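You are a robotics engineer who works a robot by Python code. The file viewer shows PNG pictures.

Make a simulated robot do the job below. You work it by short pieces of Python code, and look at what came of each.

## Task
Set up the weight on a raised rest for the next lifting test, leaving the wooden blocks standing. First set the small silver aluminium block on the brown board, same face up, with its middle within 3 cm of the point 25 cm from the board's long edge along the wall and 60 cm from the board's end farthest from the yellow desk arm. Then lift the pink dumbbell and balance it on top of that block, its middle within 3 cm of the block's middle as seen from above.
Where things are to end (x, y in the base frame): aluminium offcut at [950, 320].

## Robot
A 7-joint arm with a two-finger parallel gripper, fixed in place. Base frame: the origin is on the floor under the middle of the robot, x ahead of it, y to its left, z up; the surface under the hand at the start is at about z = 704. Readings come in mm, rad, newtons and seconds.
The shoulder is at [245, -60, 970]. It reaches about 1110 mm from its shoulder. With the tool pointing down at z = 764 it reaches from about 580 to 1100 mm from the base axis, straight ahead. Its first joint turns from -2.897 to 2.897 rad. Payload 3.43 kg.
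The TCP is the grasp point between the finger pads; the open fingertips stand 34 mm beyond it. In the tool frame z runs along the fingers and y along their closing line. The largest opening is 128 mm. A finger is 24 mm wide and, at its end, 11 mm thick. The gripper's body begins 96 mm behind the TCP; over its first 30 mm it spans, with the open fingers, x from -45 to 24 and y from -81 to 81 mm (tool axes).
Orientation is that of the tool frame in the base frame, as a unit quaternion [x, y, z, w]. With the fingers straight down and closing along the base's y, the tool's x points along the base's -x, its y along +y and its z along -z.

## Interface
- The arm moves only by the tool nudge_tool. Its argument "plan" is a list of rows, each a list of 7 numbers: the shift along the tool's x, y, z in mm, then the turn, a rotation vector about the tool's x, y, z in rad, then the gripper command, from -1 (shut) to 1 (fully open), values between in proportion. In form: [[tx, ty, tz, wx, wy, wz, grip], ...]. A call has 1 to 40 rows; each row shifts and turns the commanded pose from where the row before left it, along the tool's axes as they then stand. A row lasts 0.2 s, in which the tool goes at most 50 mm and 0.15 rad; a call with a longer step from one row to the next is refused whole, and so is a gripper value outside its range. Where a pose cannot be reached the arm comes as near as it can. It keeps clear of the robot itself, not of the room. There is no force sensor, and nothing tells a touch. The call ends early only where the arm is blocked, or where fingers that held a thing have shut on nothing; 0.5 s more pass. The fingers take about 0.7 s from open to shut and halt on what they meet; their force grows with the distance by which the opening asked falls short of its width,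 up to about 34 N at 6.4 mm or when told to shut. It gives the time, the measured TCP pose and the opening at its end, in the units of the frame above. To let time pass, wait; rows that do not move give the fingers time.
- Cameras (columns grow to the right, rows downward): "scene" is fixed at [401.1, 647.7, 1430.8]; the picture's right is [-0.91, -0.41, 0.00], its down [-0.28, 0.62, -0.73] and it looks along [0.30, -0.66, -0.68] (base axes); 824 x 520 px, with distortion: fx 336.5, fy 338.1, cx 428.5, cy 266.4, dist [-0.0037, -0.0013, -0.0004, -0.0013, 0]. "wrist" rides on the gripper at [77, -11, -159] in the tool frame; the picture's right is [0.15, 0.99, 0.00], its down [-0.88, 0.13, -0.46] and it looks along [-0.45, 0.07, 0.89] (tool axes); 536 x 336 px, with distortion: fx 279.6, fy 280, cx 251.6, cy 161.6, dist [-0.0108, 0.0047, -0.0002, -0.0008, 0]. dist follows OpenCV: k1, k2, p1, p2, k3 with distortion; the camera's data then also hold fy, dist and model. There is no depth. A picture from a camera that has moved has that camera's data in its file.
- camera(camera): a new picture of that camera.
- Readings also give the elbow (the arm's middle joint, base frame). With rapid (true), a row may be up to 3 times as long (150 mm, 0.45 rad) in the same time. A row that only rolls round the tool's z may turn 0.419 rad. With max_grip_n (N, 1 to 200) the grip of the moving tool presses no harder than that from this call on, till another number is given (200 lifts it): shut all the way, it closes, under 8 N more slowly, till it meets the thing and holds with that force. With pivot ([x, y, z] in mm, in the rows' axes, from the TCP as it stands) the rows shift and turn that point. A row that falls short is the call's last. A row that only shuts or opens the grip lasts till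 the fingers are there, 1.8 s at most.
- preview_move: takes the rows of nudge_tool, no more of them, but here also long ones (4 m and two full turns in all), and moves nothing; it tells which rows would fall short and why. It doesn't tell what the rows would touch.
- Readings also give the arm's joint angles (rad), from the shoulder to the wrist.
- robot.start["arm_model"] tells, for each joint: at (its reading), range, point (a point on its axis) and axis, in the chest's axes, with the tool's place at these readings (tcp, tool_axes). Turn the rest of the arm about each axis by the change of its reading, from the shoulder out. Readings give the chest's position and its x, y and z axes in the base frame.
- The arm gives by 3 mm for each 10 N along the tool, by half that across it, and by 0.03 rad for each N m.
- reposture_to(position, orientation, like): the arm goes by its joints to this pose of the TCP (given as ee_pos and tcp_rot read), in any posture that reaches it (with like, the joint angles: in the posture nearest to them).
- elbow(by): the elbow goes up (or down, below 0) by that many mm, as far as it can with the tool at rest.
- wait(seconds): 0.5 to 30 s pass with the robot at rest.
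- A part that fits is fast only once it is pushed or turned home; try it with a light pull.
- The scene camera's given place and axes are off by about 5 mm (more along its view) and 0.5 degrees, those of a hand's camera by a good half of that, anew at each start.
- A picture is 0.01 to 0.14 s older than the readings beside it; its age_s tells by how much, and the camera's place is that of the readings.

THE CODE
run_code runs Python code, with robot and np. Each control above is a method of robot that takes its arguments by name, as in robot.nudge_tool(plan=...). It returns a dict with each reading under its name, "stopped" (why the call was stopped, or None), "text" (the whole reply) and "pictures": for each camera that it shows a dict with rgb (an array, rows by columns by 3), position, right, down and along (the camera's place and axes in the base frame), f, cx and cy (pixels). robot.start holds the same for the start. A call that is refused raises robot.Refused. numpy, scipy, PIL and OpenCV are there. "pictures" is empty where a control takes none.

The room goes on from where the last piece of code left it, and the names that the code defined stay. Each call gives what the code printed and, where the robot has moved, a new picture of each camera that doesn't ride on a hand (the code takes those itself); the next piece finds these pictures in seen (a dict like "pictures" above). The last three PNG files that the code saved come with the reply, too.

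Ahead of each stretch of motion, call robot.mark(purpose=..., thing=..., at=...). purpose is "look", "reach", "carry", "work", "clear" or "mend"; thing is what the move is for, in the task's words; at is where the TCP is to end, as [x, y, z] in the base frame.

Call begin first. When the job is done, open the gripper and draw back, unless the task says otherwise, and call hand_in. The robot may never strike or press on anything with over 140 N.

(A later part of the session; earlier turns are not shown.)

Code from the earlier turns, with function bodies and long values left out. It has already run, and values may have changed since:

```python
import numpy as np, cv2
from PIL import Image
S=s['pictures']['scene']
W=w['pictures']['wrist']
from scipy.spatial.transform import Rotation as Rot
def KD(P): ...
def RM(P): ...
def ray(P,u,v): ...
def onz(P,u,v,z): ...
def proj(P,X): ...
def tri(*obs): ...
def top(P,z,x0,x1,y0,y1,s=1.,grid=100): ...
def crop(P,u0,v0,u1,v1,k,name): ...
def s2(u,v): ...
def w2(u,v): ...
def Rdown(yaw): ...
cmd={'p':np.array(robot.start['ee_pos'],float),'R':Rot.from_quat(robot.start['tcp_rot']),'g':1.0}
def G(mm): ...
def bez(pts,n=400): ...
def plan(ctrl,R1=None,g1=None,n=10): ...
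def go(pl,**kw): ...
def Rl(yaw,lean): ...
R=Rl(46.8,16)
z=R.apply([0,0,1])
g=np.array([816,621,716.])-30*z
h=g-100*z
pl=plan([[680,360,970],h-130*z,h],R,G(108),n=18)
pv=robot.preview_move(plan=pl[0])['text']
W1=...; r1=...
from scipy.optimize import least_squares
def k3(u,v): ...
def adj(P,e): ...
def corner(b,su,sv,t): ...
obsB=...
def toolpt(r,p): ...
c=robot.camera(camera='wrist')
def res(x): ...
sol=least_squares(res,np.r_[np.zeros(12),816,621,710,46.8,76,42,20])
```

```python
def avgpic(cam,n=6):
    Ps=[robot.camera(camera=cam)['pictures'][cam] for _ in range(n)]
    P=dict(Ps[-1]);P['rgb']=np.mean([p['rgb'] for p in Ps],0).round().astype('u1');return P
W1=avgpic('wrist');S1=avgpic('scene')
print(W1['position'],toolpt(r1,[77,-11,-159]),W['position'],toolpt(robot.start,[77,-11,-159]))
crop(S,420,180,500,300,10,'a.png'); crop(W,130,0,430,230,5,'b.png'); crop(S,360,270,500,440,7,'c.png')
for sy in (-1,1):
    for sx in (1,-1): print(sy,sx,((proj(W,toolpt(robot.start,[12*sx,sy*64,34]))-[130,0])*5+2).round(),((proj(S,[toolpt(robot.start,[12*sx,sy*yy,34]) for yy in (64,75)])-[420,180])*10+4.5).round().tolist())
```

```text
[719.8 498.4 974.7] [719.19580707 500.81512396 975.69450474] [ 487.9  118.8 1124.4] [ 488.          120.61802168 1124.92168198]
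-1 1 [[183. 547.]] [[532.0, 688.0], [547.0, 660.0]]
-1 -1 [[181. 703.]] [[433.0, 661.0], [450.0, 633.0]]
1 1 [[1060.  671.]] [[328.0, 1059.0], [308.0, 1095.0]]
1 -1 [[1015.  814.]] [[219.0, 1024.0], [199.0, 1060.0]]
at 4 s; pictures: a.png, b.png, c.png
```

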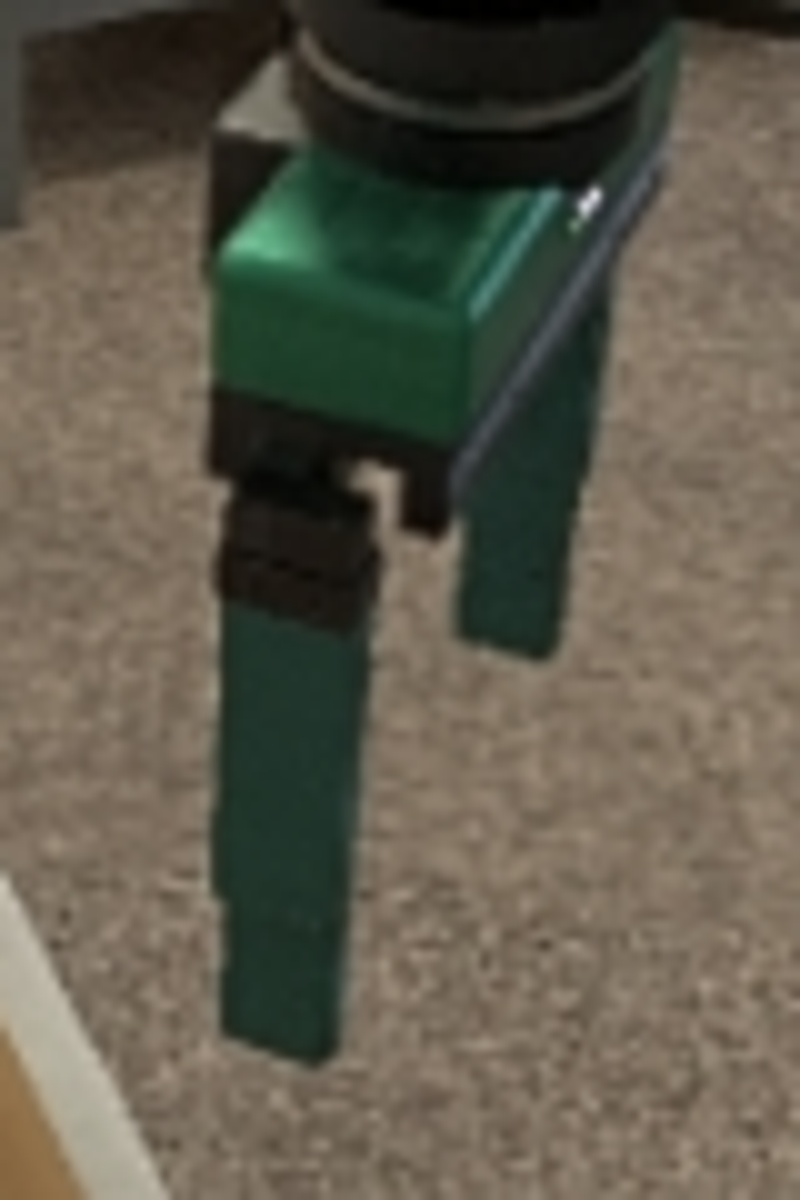

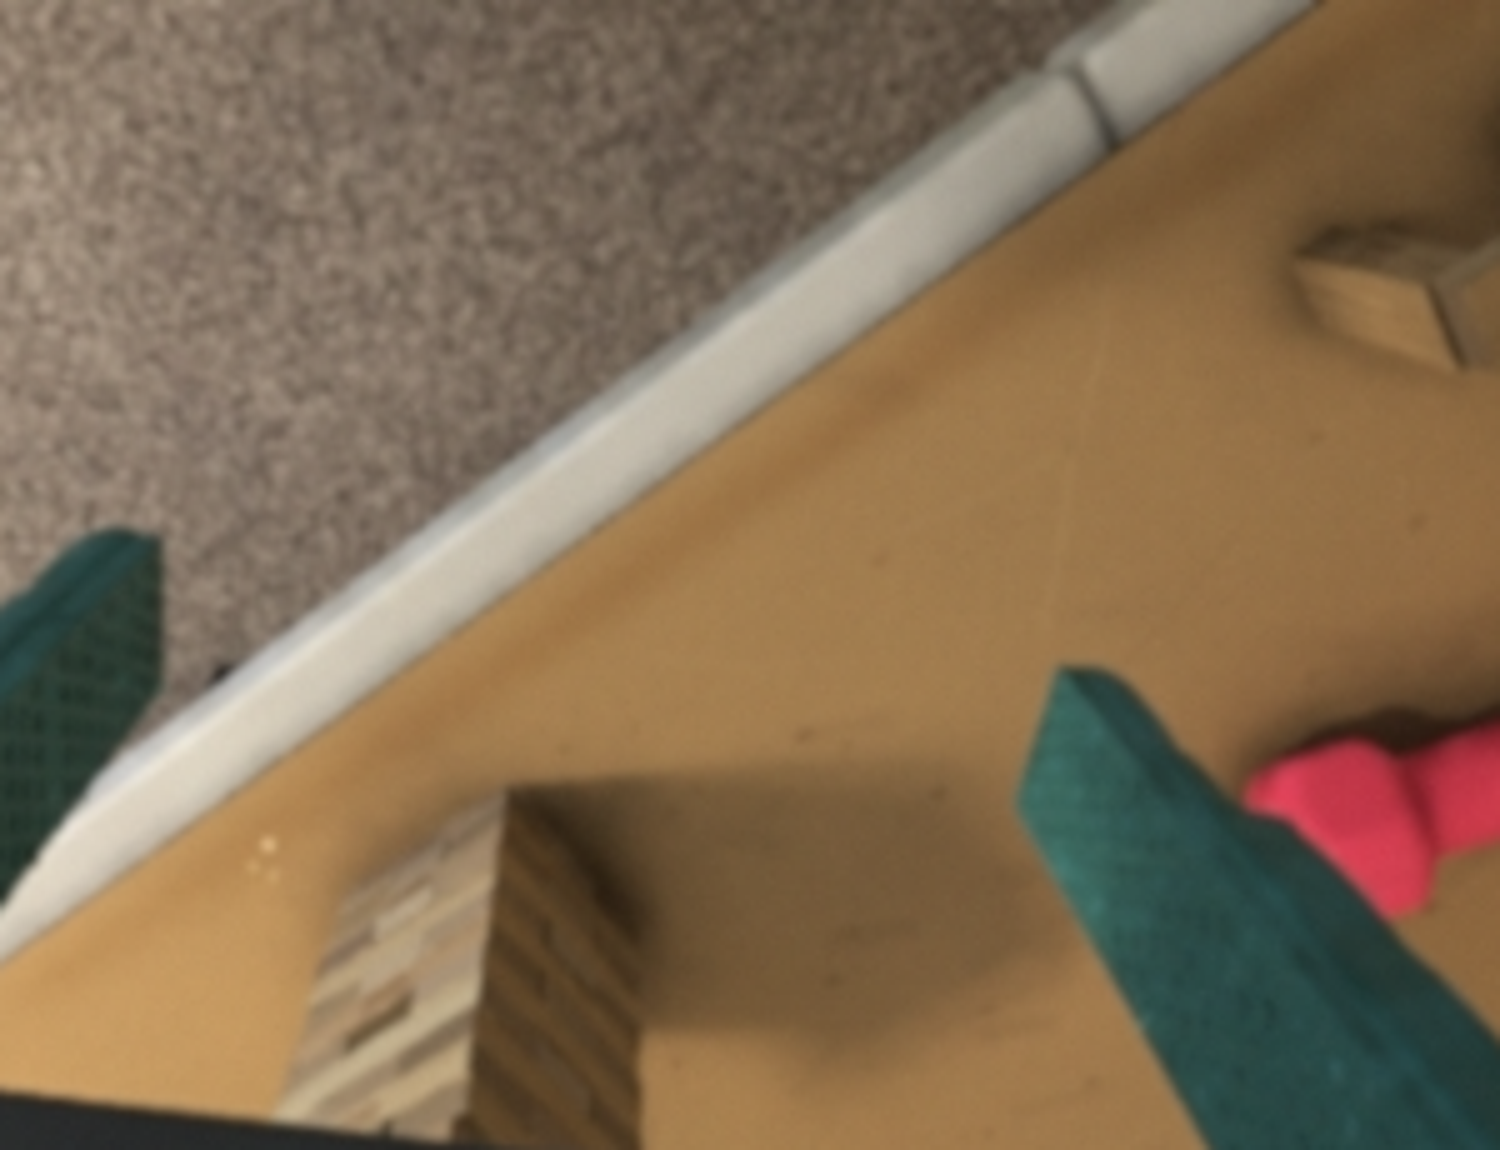

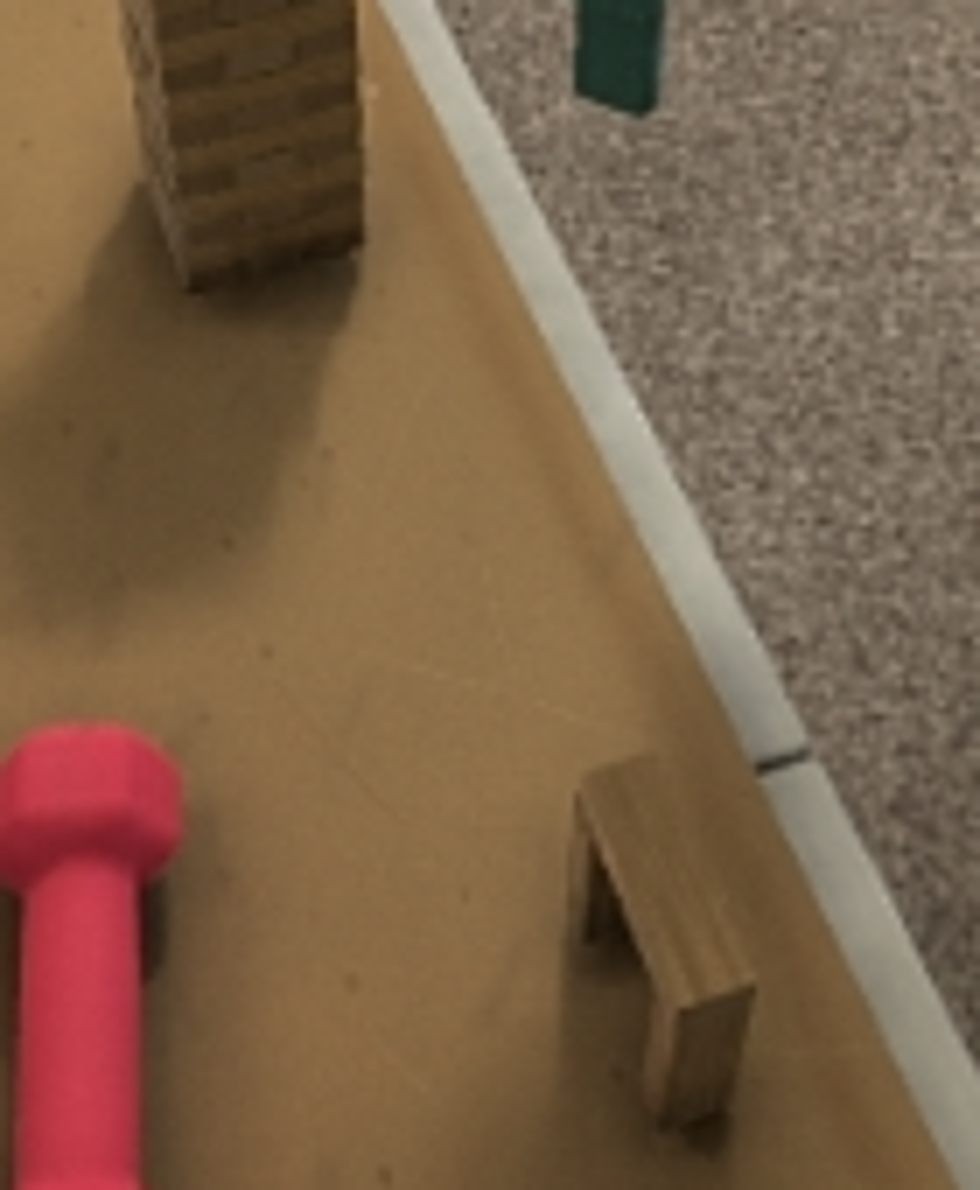

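```python
def cr(u0,v0,k): return lambda u,v:((u+.5)/k-.5+u0,(v+.5)/k-.5+v0)
ca,cb,cc=cr(420,180,10),cr(130,0,5),cr(360,270,7)
marks=[[(S,0,cc(351,982)),(W,1,cb(1417,522))],[(S,0,cc(465,895)),(W,1,cb(1316,437))],[(S,0,cc(326,453)),(W,1,cb(804,736))],[(S,0,cc(229,543)),(W,1,cb(939,791))],[(S,0,cc(67,428)),(W,1,cb(832,980))],[(S,0,cc(384,1176)),(W,1,w2(370,347))],[(S,0,cc(371,91)),(W,1,cb(268,845))],[(S,0,s2(684,395)),(W,1,w2(338,798))]]
for m in marks: print(tri(*[(P,*uv) for P,k,uv in m]))
free=[[(S,0,s2(1388,302)),(W,1,w2(515,62))],[(S,0,s2(1335,320)),(W,1,w2(541,137))],[(S,0,s2(628,628)),(W,1,w2(526,720))],[(S,0,s2(655,532)),(W,1,w2(445,732))]]
r0=robot.start
fing=[(W,1,r0,1,-1,0,cb(160,540)),(W,1,r0,-1,-1,0,cb(161,692)),(W,1,r0,1,1,0,cb(1060,668)),(W,1,r0,-1,1,0,cb(1016,803)),
(W1,1,r1,1,-1,0,k3(528,328)),(W1,1,r1,-1,-1,0,k3(528,418)),(W1,1,r1,1,1,0,k3(987,395)),(W1,1,r1,-1,1,0,k3(964,477)),
(S,0,r0,1,1,5,ca(328,1068)),(S,0,r0,-1,1,5,ca(220,1035)),(S,0,r0,1,-1,0,ca(552,663)),(S,0,r0,-1,-1,0,ca(456,638))]
def res(x,show=False):
    e=[x[:6],x[6:12]];b=x[12:19];do,dl=x[19:21]
    out=[x[:6]/[4,4,7,.007,.007,.007],x[6:12]/[2.5,2.5,3.5,.004,.004,.004],[do/1.5,dl/1.5]]
    for P,k,c,uv in obsB: out.append((proj(adj(P,e[k]),corner(b,*c))[0]-uv)/0.5)
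    for P,k,r,sx,sy,t,uv in fing: out.append((proj(adj(P,e[k]),toolpt(r,[11.5*sx,sy*(r['opening']/2+do+t),34+dl]))[0]-uv)/(1.5 if k else .8))
    i=21
    for m in marks:
        X=[x[i],x[i+1],b[2]];i+=2
        for P,k,uv in m: out.append((proj(adj(P,e[k]),X)[0]-uv)/0.4)
    for m in free:
        X=x[i:i+3];i+=3
        for P,k,uv in m: out.append((proj(adj(P,e[k]),X)[0]-uv)/0.6)
    if show: print([np.round(o,1).tolist() for o in out])
    return np.concatenate(out)
def bundle():
    x0=np.r_[np.zeros(12),816,621,710,46.8,76,42,20,0,0,np.concatenate([onz(m[0][0],*m[0][2],708)[:2] for m in marks]),np.concatenate([tri(*[(P,*uv) for P,k,uv in m])[0] for m in free])]
    sol=least_squares(res,x0,x_scale='jac');print(sol.x[:21].round(3),sol.cost)
    print(np.sqrt(np.diag(np.linalg.inv(sol.jac.T@sol.jac)))[:21].round(3));res(sol.x,True);return sol
np.set_printoptions(suppress=True,linewidth=160)
sol=bundle()
```

```text
(array([566.9, 375.7, 711.7]), [1.8, 1.8])
(array([547. , 336.1, 711.5]), [1.4, 1.4])
(array([662.4, 206.8, 713.5]), [1.8, 1.8])
(array([675.9, 255. , 713.1]), [2.2, 2.2])
(array([754.5, 236.5, 712.5]), [2.4, 2.4])
(array([533.1, 422. , 711.6]), [1.4, 1.4])
(array([727.9,  37.3, 714.6]), [2.4, 2.4])
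(array([706.1, 484.3, 728.3]), [4.8, 4.8])
[ -4.946  -0.731  -1.182  -0.005   0.003  -0.008   1.393   1.668   2.772   0.001   0.001  -0.002 813.298 625.562 710.14   46.817  76.236  42.359  20.546
   0.881  -0.198] 221.53609761640251
[2.576 2.448 1.472 0.003 0.003 0.002 0.588 0.894 1.63  0.002 0.002 0.002 0.998 0.997 2.217 0.262 0.537 0.483 0.576 0.493 1.352]
[[-1.2, -0.2, -0.2, -0.7, 0.4, -1.2], [0.6, 0.7, 0.8, 0.3, 0.2, -0.4], [0.6, -0.1], [0.9, 1.0], [1.4, 0.9], [1.3, 0.6], [0.2, 0.0], [-0.1, -0.8], [1.3, -1.7], [-0.9, -0.7], [1.5, 2.6], [1.6, 1.5], [0.5, 2.6], [-0.4, -1.1], [-0.7, -1.1], [0.8, -1.1], [-0.8, 0.3], [1.2, 1.0], [-0.3, 1.9], [-0.0, -0.7], [-0.3, -0.6], [0.1, -0.5], [0.1, 0.1], [-0.0, 0.6], [-0.5, 0.7], [0.3, 0.3], [-0.1, 0.7], [-0.0, -0.4], [0.5, -0.6], [-1.0, 1.4], [-0.7, 1.2], [1.4, -1.3], [1.2, 1.0], [0.9, -1.6], [1.1, 0.5], [0.9, -0.1], [0.2, 0.6], [1.5, 0.0], [0.3, 1.1], [1.7, -0.2], [0.6, 1.3], [0.8, -1.8], [1.5, 0.6], [1.1, 0.7], [-0.1, 0.8], [-11.3, 3.4], [-7.8, -12.2], [-0.2, -0.0], [-0.0, -0.1], [-0.2, -0.0], [0.0, -0.1], [0.5, 0.4], [-0.1, 0.6], [0.7, 0.5], [-0.2, 0.8]]
at 4 s; pictures: none, as the robot has not moved
```

```python
marks.pop(); sol=bundle()
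eS,eW,B=sol.x[:6],sol.x[6:12],sol.x[12:19]
Sa=adj(S,eS)
c1,c2,c3=[onz(Sa,*p,B[2])[:2] for p in [(205.5,219),(375,189.5),(158.5,490)]]
ul=(c3-c1)/np.linalg.norm(c3-c1);us=(c2-c1)/np.linalg.norm(c2-c1);print(c1,c2,ul,us,'target',c1+600*ul+250*us)
```

```text
[ -1.715   0.262   0.985  -0.005  -0.001  -0.006   1.475   1.052   0.512  -0.003  -0.     -0.001 813.1   625.219 709.44   46.621  76.43   41.907  22.809
   1.433  -0.102] 13.091975791931038
[2.571 2.44  1.479 0.003 0.003 0.002 0.594 0.898 1.635 0.002 0.002 0.002 1.005 1.004 2.226 0.264 0.539 0.483 0.587 0.495 1.352]
[[-0.4, 0.1, 0.1, -0.7, -0.2, -0.9], [0.6, 0.4, 0.1, -0.9, -0.0, -0.3], [1.0, -0.1], [-0.2, 0.9], [-0.2, 1.1], [0.4, 0.2], [-0.3, -0.7], [-0.0, -0.2], [0.9, -0.8], [-0.9, -0.2], [0.5, 0.6], [0.9, -0.1], [-1.9, -0.7], [-0.5, -1.0], [-0.7, 0.2], [0.8, -0.2], [-0.9, 0.1], [0.9, 0.0], [0.2, 0.6], [0.1, -0.6], [-0.0, -0.8], [-0.0, -0.5], [0.1, -0.1], [0.1, 0.7], [-0.4, 0.5], [0.3, 0.3], [-0.0, 0.5], [-0.3, -0.5], [0.2, -0.7], [-0.8, 0.8], [-0.6, 0.5], [0.3, -0.0], [0.1, 0.2], [0.1, -0.4], [0.3, 0.0], [0.0, 0.1], [-0.0, 0.0], [0.4, 0.4], [-0.1, 0.3], [0.3, -0.2], [0.2, 0.2], [-0.2, -0.1], [0.0, -0.2], [0.6, -0.0], [0.1, 0.4], [-0.2, -0.0], [-0.0, -0.1], [-0.2, -0.1], [0.0, -0.1], [-0.1, -0.1], [0.0, -0.1], [0.1, 0.1], [-0.0, 0.1]]
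[1557.19501359   71.7610743 ] [1106.76716216 -364.80541979] [-0.71131801  0.70287032] [-0.7180693  -0.69597161] target [950.88688136 319.49036344]
at 4 s; pictures: none, as the robot has not moved
```

```python
cmd['p']=np.array(r1['ee_pos'],float)
R=Rl(46.8,16); z=R.apply([0,0,1]); g=np.array([813.1,625.2,725.5])-26*z
pl=plan([g],R,G(100),n=8)
robot.mark(purpose='reach',thing='silver aluminium block',at=[float(v) for v in g.round()])
r2=go(pl); W2=avgpic('wrist')
im=cv2.resize(W2['rgb'],None,fx=3,fy=3,interpolation=cv2.INTER_CUBIC)
for su in(-1,1):
    for sv,t in((-1,0),(-1,1),(1,1)):
        p=proj(adj(W2,eW),corner(B,su,sv,t))[0]*3+1;cv2.circle(im,tuple(int(round(v)) for v in p),2,(255,0,0),-1)
Image.fromarray(im).save('w.png')
```

```text
time: 6.3
ee_pos: [807.3, 619.5, 767.6]
tcp_rot: [-0.397, 0.907, 0.077, 0.119]
opening: 99.6
joint angles: [-0.862, 1.073, 0.063, 0.932, 0.059, 0.845, 0.007]
elbow: [516.0, 262.1, 1153.2]
joints allow a turn about the tool's z of: [4.014, -4.189]
chest position: [257.2, -0.8, 966.0]
chest axes: [[0.9999, 0.0, -0.0128], [0.0, 1.0, 0.0009], [0.0128, -0.0009, 0.9999]]
cmd [808.2 620.  750.5] rot err [0.0319 0.0321 0.0147]
at 6 s; pictures: scene, w.png
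```

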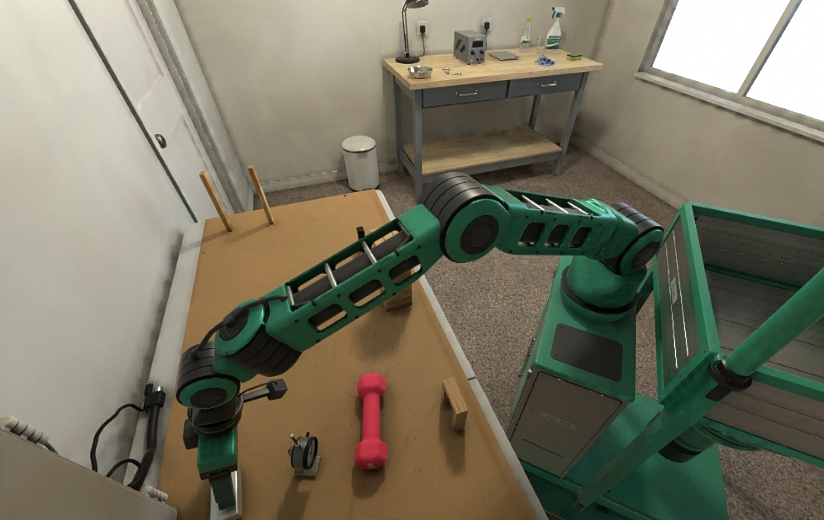

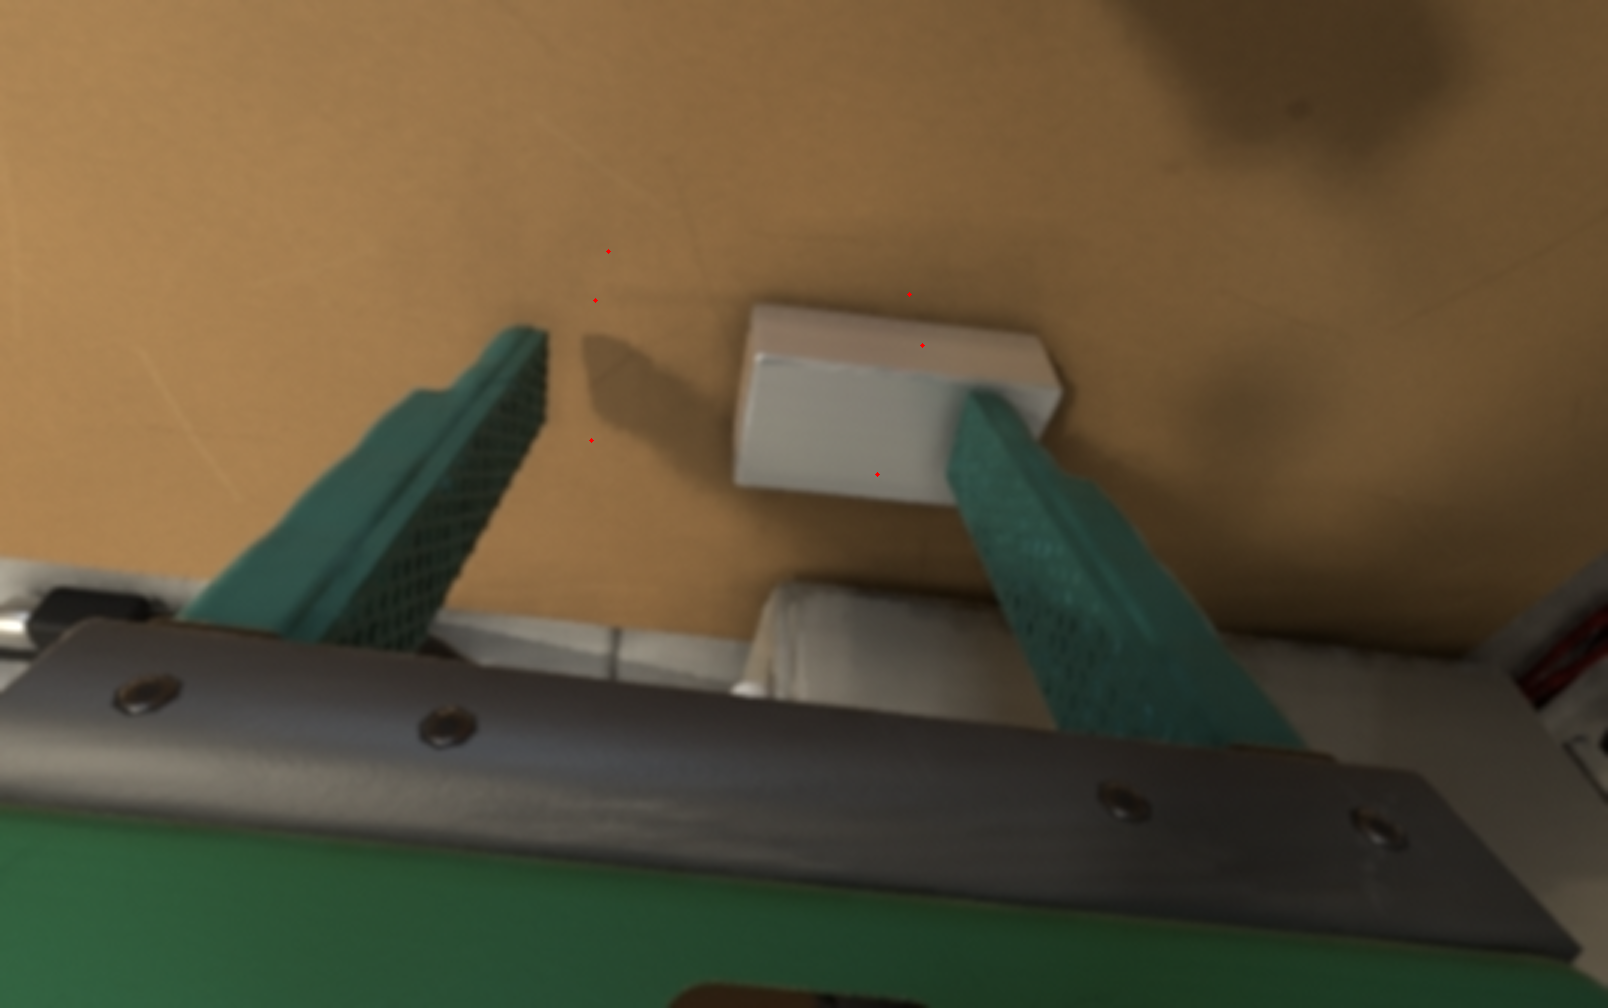

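```python
def fitblock(obs,b0,free=(0,1,3)):
    def f(x):
        b=b0.copy();b[list(free)]=x
        return np.concatenate([proj(P,corner(b,*c))[0]-uv for P,c,uv in obs])
    s=least_squares(f,b0[list(free)]);b=b0.copy();b[list(free)]=s.x;print('block',b.round(1),'res',s.fun.round(1));return b
Wa=adj(W2,eW)
B2=fitblock([(Wa,(-1,-1,0),k3(755,304)),(Wa,(-1,-1,1),k3(757,355)),(Wa,(-1,1,1),k3(736,485)),(Wa,(1,-1,0),k3(1037,336)),(Wa,(1,-1,1),k3(1063,388))],B.copy())
print('finger tip corners',[toolpt(r2,[sx*12,55,34]).round(1) for sx in (1,-1)])
g=np.array([B2[0],B2[1],725.5])-26*z; h=g-42*z
pl=plan([cmd['p']-42*z,cmd['p']-42*z,h],R,G(108),n=7);print(pl[2].round())
pv=robot.preview_move(plan=pl[0]+[[0,0,42,0,0,0,.7]])['text'];print(pv)
if 'every row' in pv:
    robot.mark(purpose='mend',thing='silver aluminium block',at=[float(v) for v in h.round()])
    r3=go(pl);W3=avgpic('wrist',3);S3=avgpic('scene',3)
def showblock(P,b,name='w.png',k=3):
    im=cv2.resize(P['rgb'],None,fx=k,fy=k,interpolation=cv2.INTER_CUBIC)
    for su in(-1,1):
        for sv,t in((-1,0),(-1,1),(1,1)):
            p=(proj(P,corner(b,su,sv,t))[0]+.5)*k-.5;cv2.circle(im,tuple(int(round(v)) for v in p),2,(255,0,0),-1)
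    Image.fromarray(im).save(name)
showblock(adj(W3,eW),B2)
```

```text
block [790.5 657.6 709.4  48.6  76.4  41.9  22.8] res [ 0.   0.2 -0.7  0.3 -0.  -0.7  1.   0.1 -0.2  0.1]
finger tip corners [array([764.1, 656.1, 734.1]), array([779.8, 672.9, 740.8])]
[[807. 619. 754.]
 [805. 617. 764.]
 [802. 615. 778.]
 [794. 621. 789.]
 [786. 632. 791.]
 [780. 641. 791.]
 [778. 644. 791.]]
every row is in reach
time: 8.9
ee_pos: [776.0, 644.1, 790.3]
tcp_rot: [-0.392, 0.909, 0.056, 0.13]
opening: 106.8
joint angles: [-0.946, 1.049, 0.033, 0.923, 0.122, 0.876, 0.037]
elbow: [489.1, 276.2, 1161.5]
joints allow a turn about the tool's z of: [4.014, -4.189]
chest position: [257.7, -0.4, 966.5]
chest axes: [[0.9999, 0.0, -0.0137], [0.0, 1.0, -0.0001], [0.0137, 0.0001, 0.9999]]
cmd [777.6 643.9 790.9] rot err [ 0.0034 -0.0034 -0.0025]
at 9 s; pictures: scene, w.png
```

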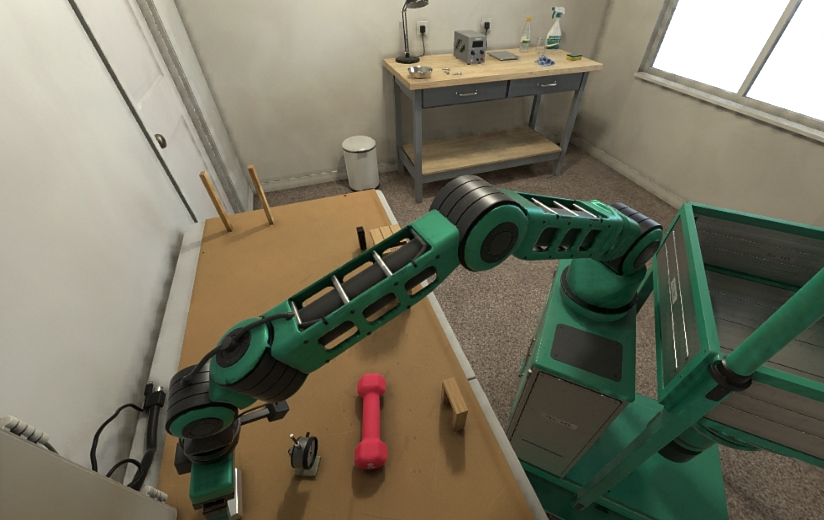

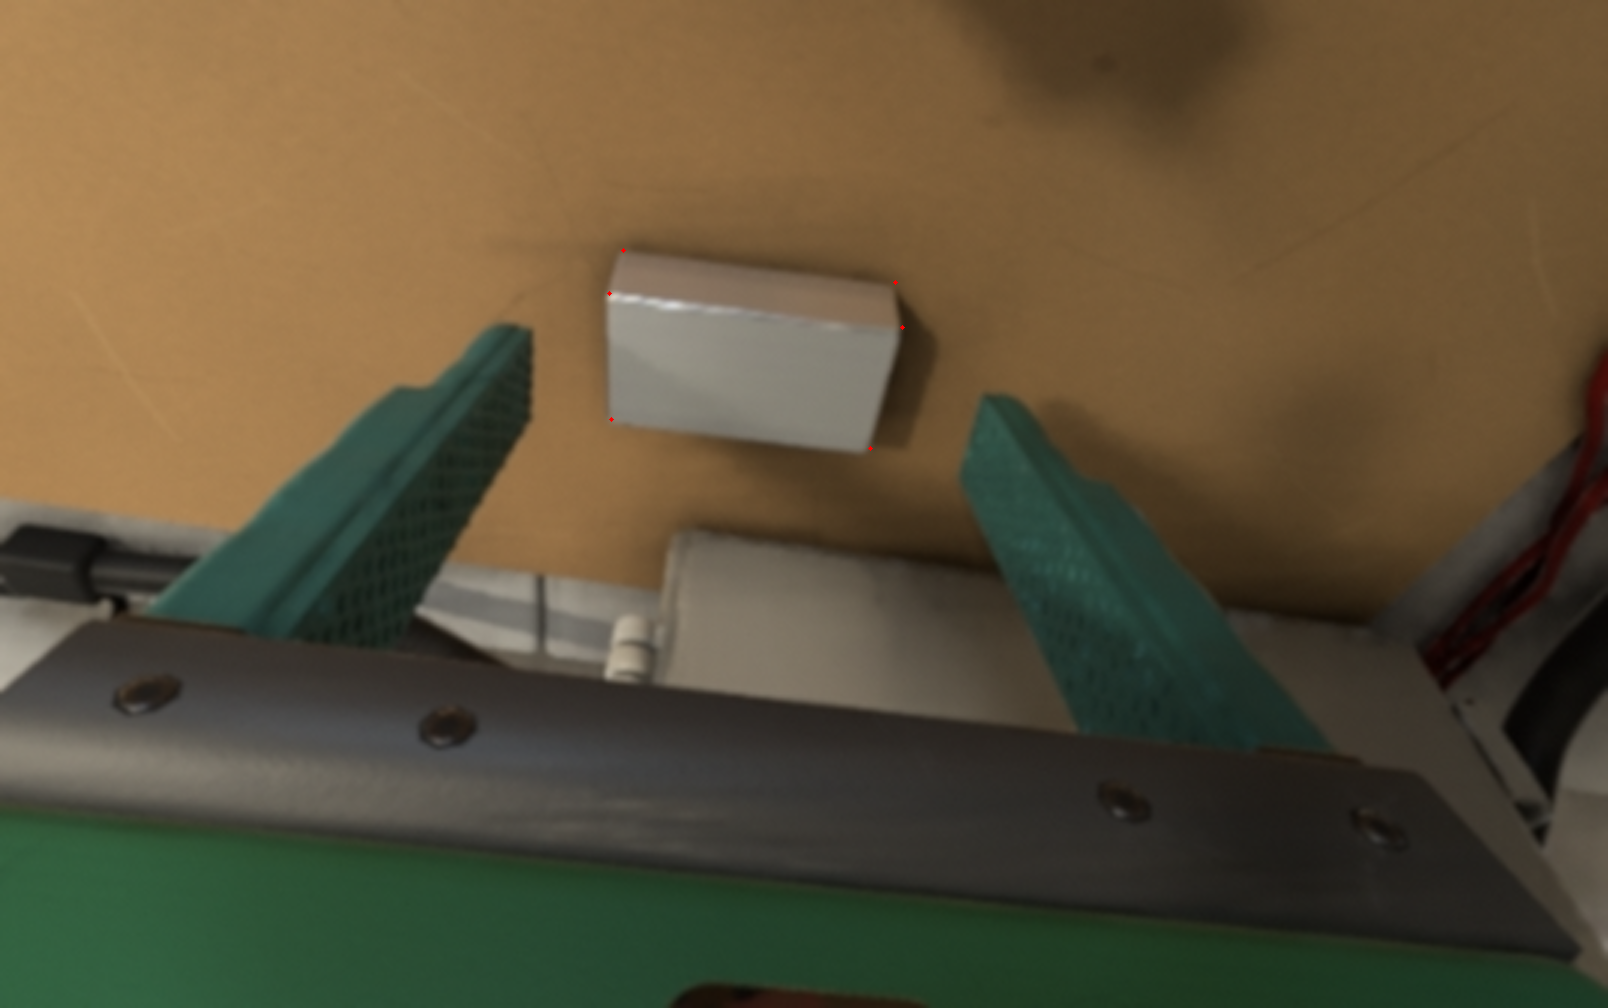

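```python
R=Rl(48.6,16); z=R.apply([0,0,1]); g=np.array([B2[0]+.5,B2[1],726])-26*z
robot.mark(purpose='reach',thing='silver aluminium block',at=[float(v) for v in g.round()])
r4=go(plan([g],R,G(104),n=5)); W4=avgpic('wrist',3); showblock(adj(W4,eW),B2)
```

```text
time: 10.5
ee_pos: [785.2, 652.7, 751.2]
tcp_rot: [-0.406, 0.903, 0.058, 0.128]
opening: 103.8
joint angles: [-0.942, 1.127, 0.03, 0.859, 0.101, 0.864, 0.016]
elbow: [498.2, 287.7, 1127.4]
joints allow a turn about the tool's z of: [3.84, -4.014]
chest position: [257.7, -0.4, 966.4]
chest axes: [[0.9999, 0.0, -0.0138], [0.0, 1.0, -0.0001], [0.0138, 0.0001, 0.9999]]
cmd [786.2 652.2 751. ] rot err [ 0.0026 -0.0012 -0.0031]
at 11 s; pictures: scene, w.png
```

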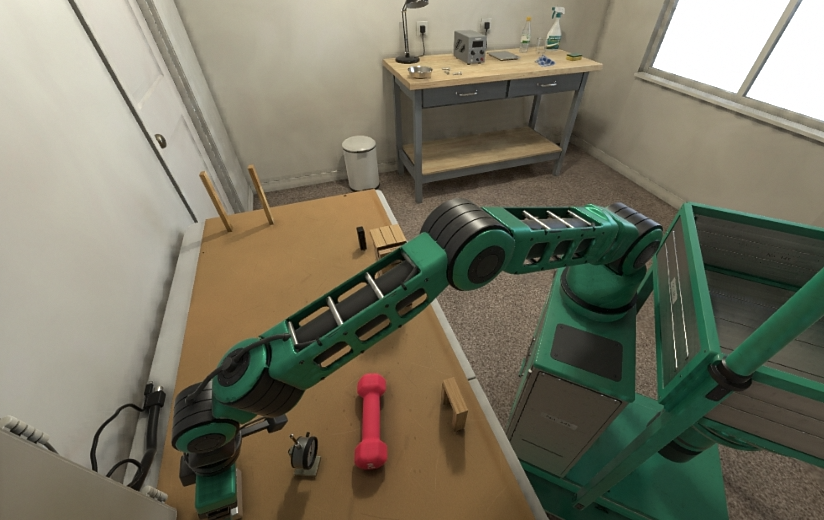

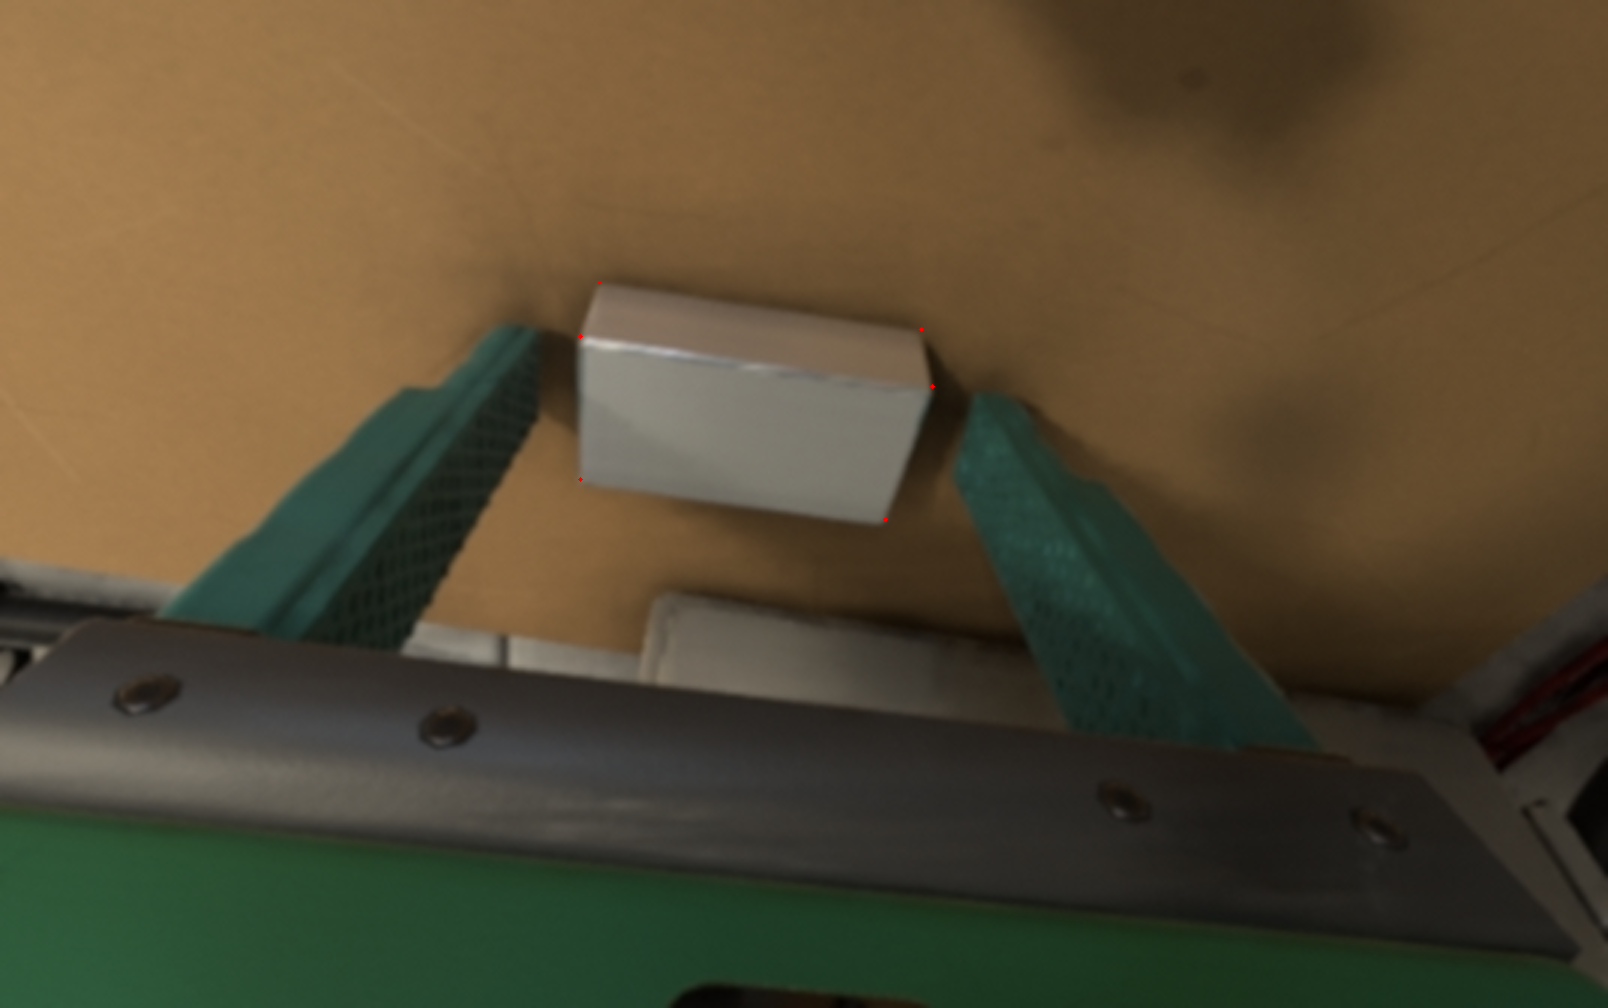

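```python
r5=robot.nudge_tool(plan=[[0,0,0,0,0,0,-1]]);cmd['g']=-1;print(r5['text'])
W5=avgpic('wrist',3);S5=avgpic('scene',3);showblock(adj(W5,eW),B2);print(W5['position'])
Image.fromarray(np.hstack([S['rgb'][400:490,250:340],S5['rgb'][400:490,250:340]])).resize((1620,810),Image.BICUBIC).save('a.png')
```

```text
time: 11.7
ee_pos: [785.5, 652.6, 751.3]
tcp_rot: [-0.406, 0.903, 0.057, 0.126]
opening: 76.4
joint angles: [-0.942, 1.131, 0.028, 0.852, 0.101, 0.871, 0.016]
elbow: [498.7, 288.4, 1129.0]
joints allow a turn about the tool's z of: [3.84, -4.014]
chest position: [257.7, -0.4, 966.4]
chest axes: [[0.9999, 0.0, -0.0137], [0.0, 1.0, -0.0001], [0.0137, 0.0001, 0.9999]]
[715.1 555.1 883.2]
at 12 s; pictures: scene, w.png, a.png
```

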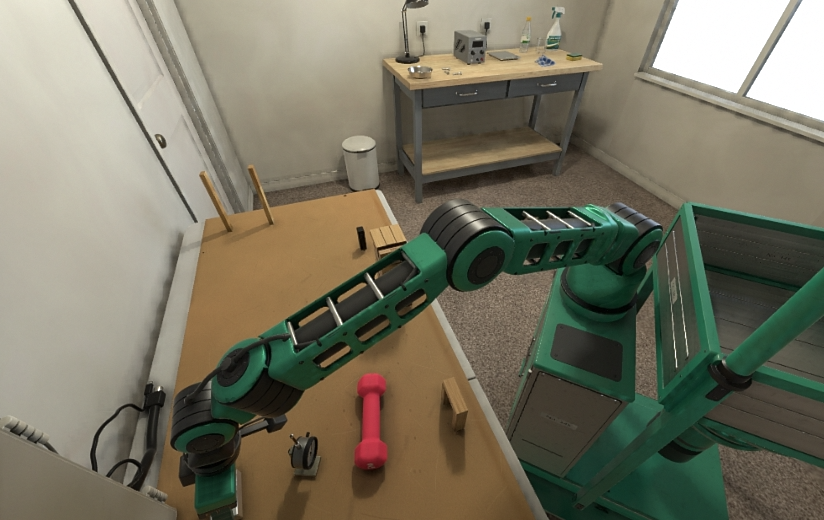

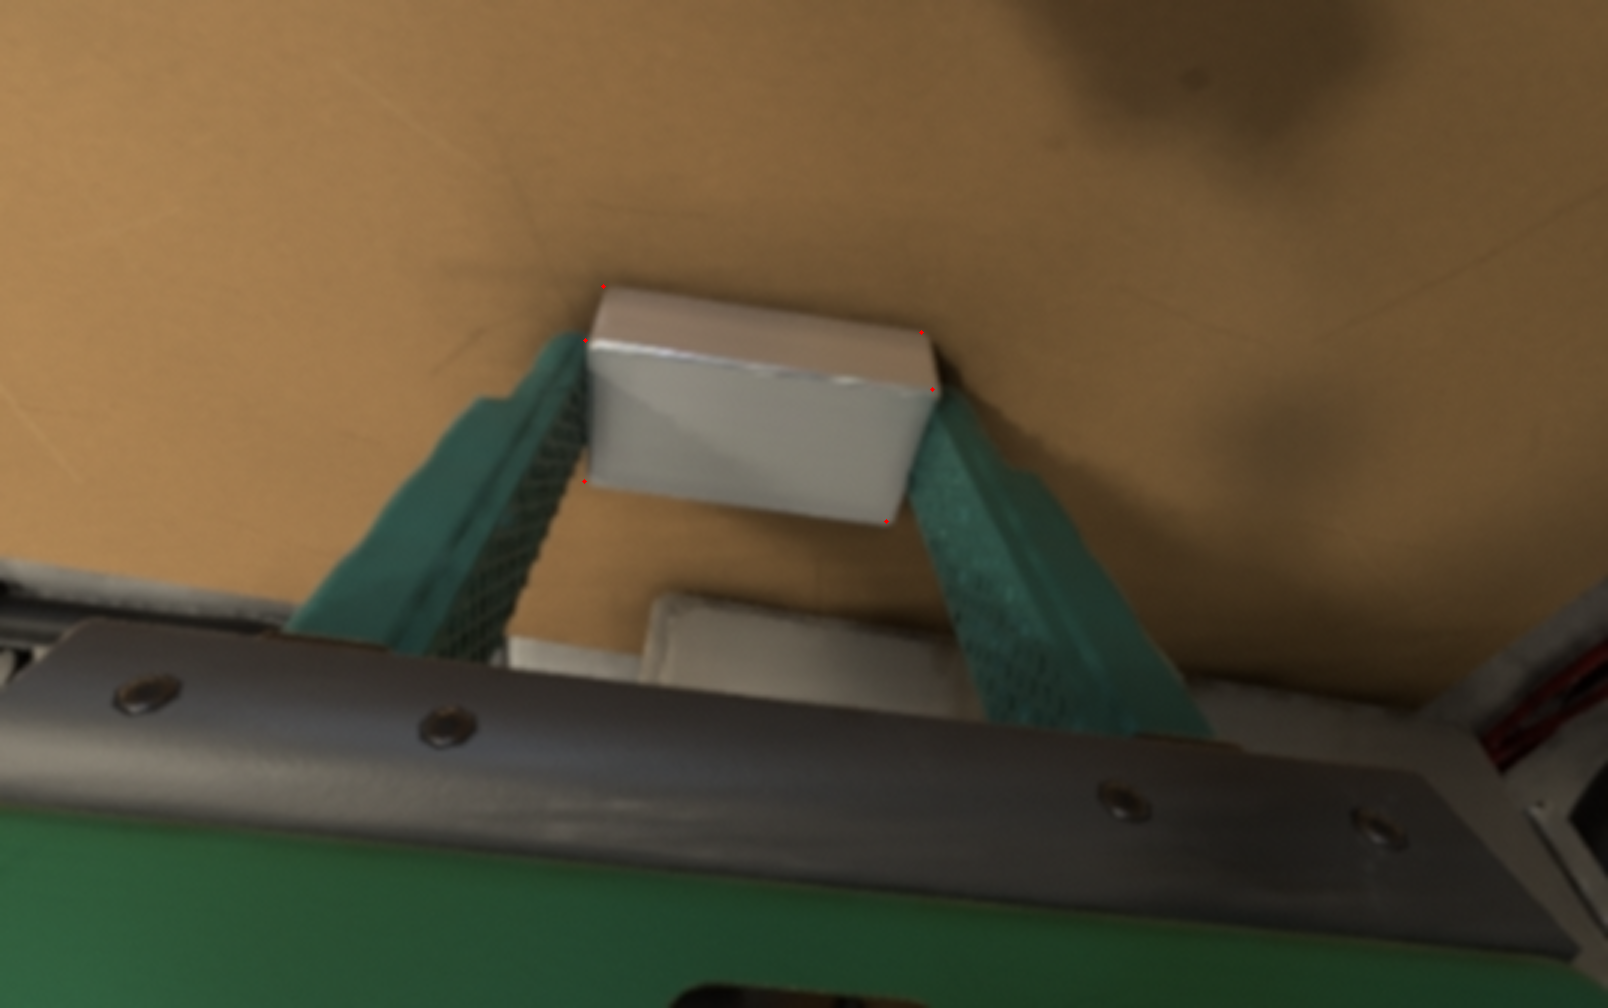

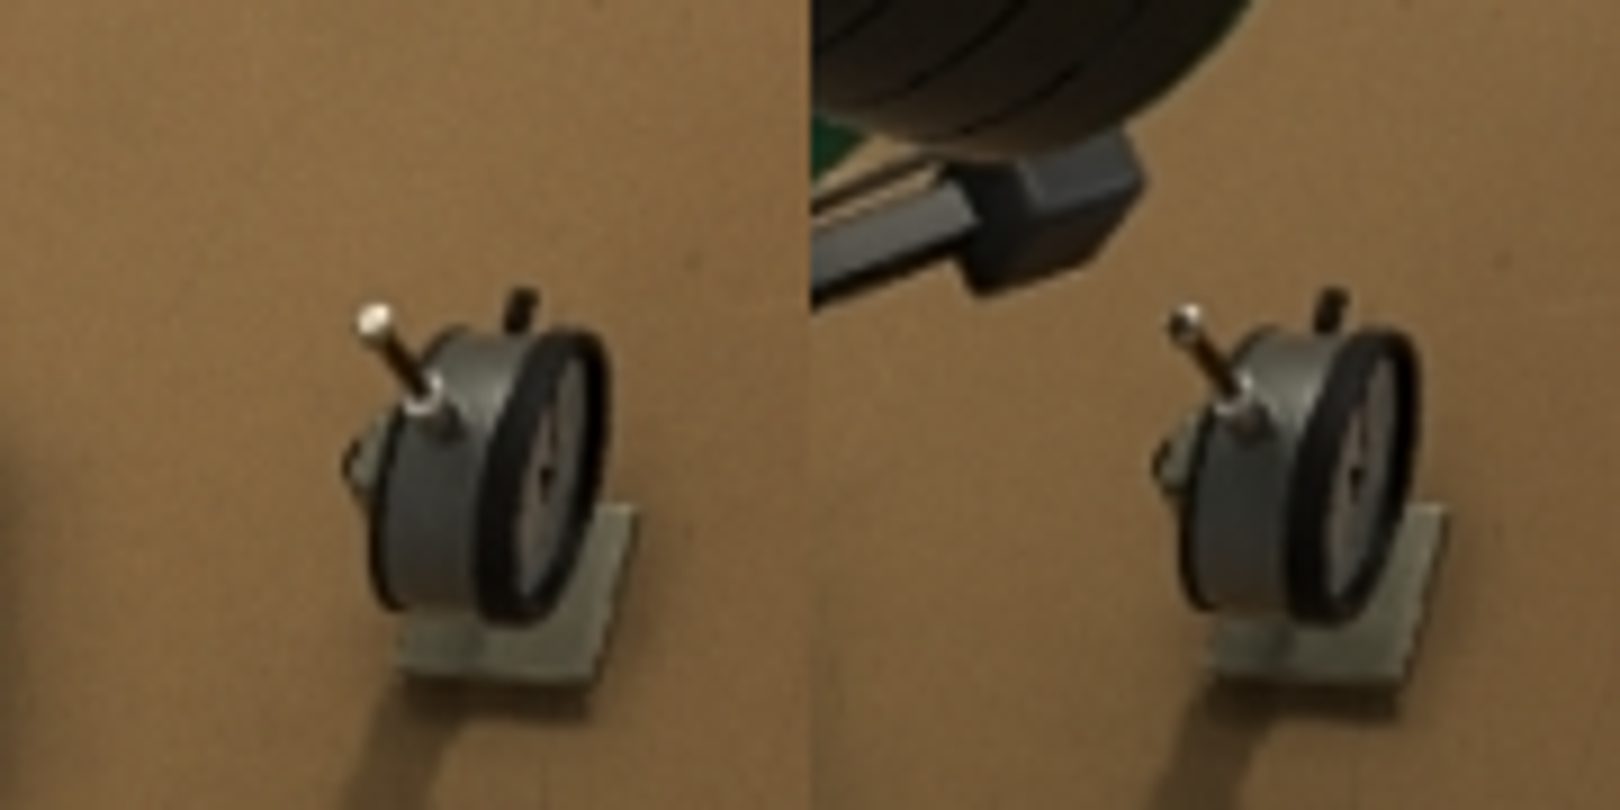

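```python
R5=Rot.from_quat(r5['tcp_rot']); inhand=R5.inv().apply(np.array([790,658.5,709.5])-r5['ee_pos']);print(inhand)
Rp=Rl(28.8,16); gp=np.array([950,320,709.5])-Rp.apply(inhand);print(gp)
pl=plan([cmd['p']+[0,-8,90],gp+[0,0,100],gp+[0,0,14]],Rp,-1,n=15);print(pl[2].round())
pv=robot.preview_move(plan=pl[0])['text'];print(pv)
if 'every row' in pv:
    robot.mark(purpose='carry',thing='silver aluminium block',at=[float(v) for v in gp.round()])
    r6=go(pl);W6=avgpic('wrist',3)
    B6=B2.copy();B6[:3]=toolpt(r6,inhand);B6[3]=28.8;print(B6);showblock(adj(W6,eW),B6)
```

```text
[ 4.3371426   0.52267529 42.22814233]
[943.70533027 315.94302356 751.28777423]
[[786. 651. 756.]
 [789. 645. 770.]
 [796. 630. 786.]
 [807. 606. 799.]
 [821. 575. 810.]
 [837. 541. 818.]
 [854. 504. 823.]
 [872. 466. 824.]
 [890. 429. 823.]
 [906. 394. 818.]
 [921. 363. 811.]
 [933. 338. 799.]
 [941. 322. 784.]
 [943. 316. 771.]
 [944. 316. 765.]]
every row is in reach
time: 15.1
ee_pos: [942.5, 313.8, 763.6]
tcp_rot: [-0.246, 0.96, 0.035, 0.133]
opening: 76.4
joint angles: [-0.518, 0.853, -0.035, 1.396, -0.028, 0.606, 0.014]
elbow: [567.3, 122.6, 1238.1]
joints allow a turn about the tool's z of: [3.84, -3.84]
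chest position: [257.8, -0.4, 966.4]
chest axes: [[0.9999, 0.0, -0.0139], [0.0, 1.0, -0.0001], [0.0139, 0.0001, 0.9999]]
cmd [943.7 315.9 765.3] rot err [-0.0001  0.0039 -0.0007]
[948.63491737 317.84733539 721.78753936  28.8         76.43020261  41.90721642  22.80853295]
at 15 s; pictures: scene, w.png
```

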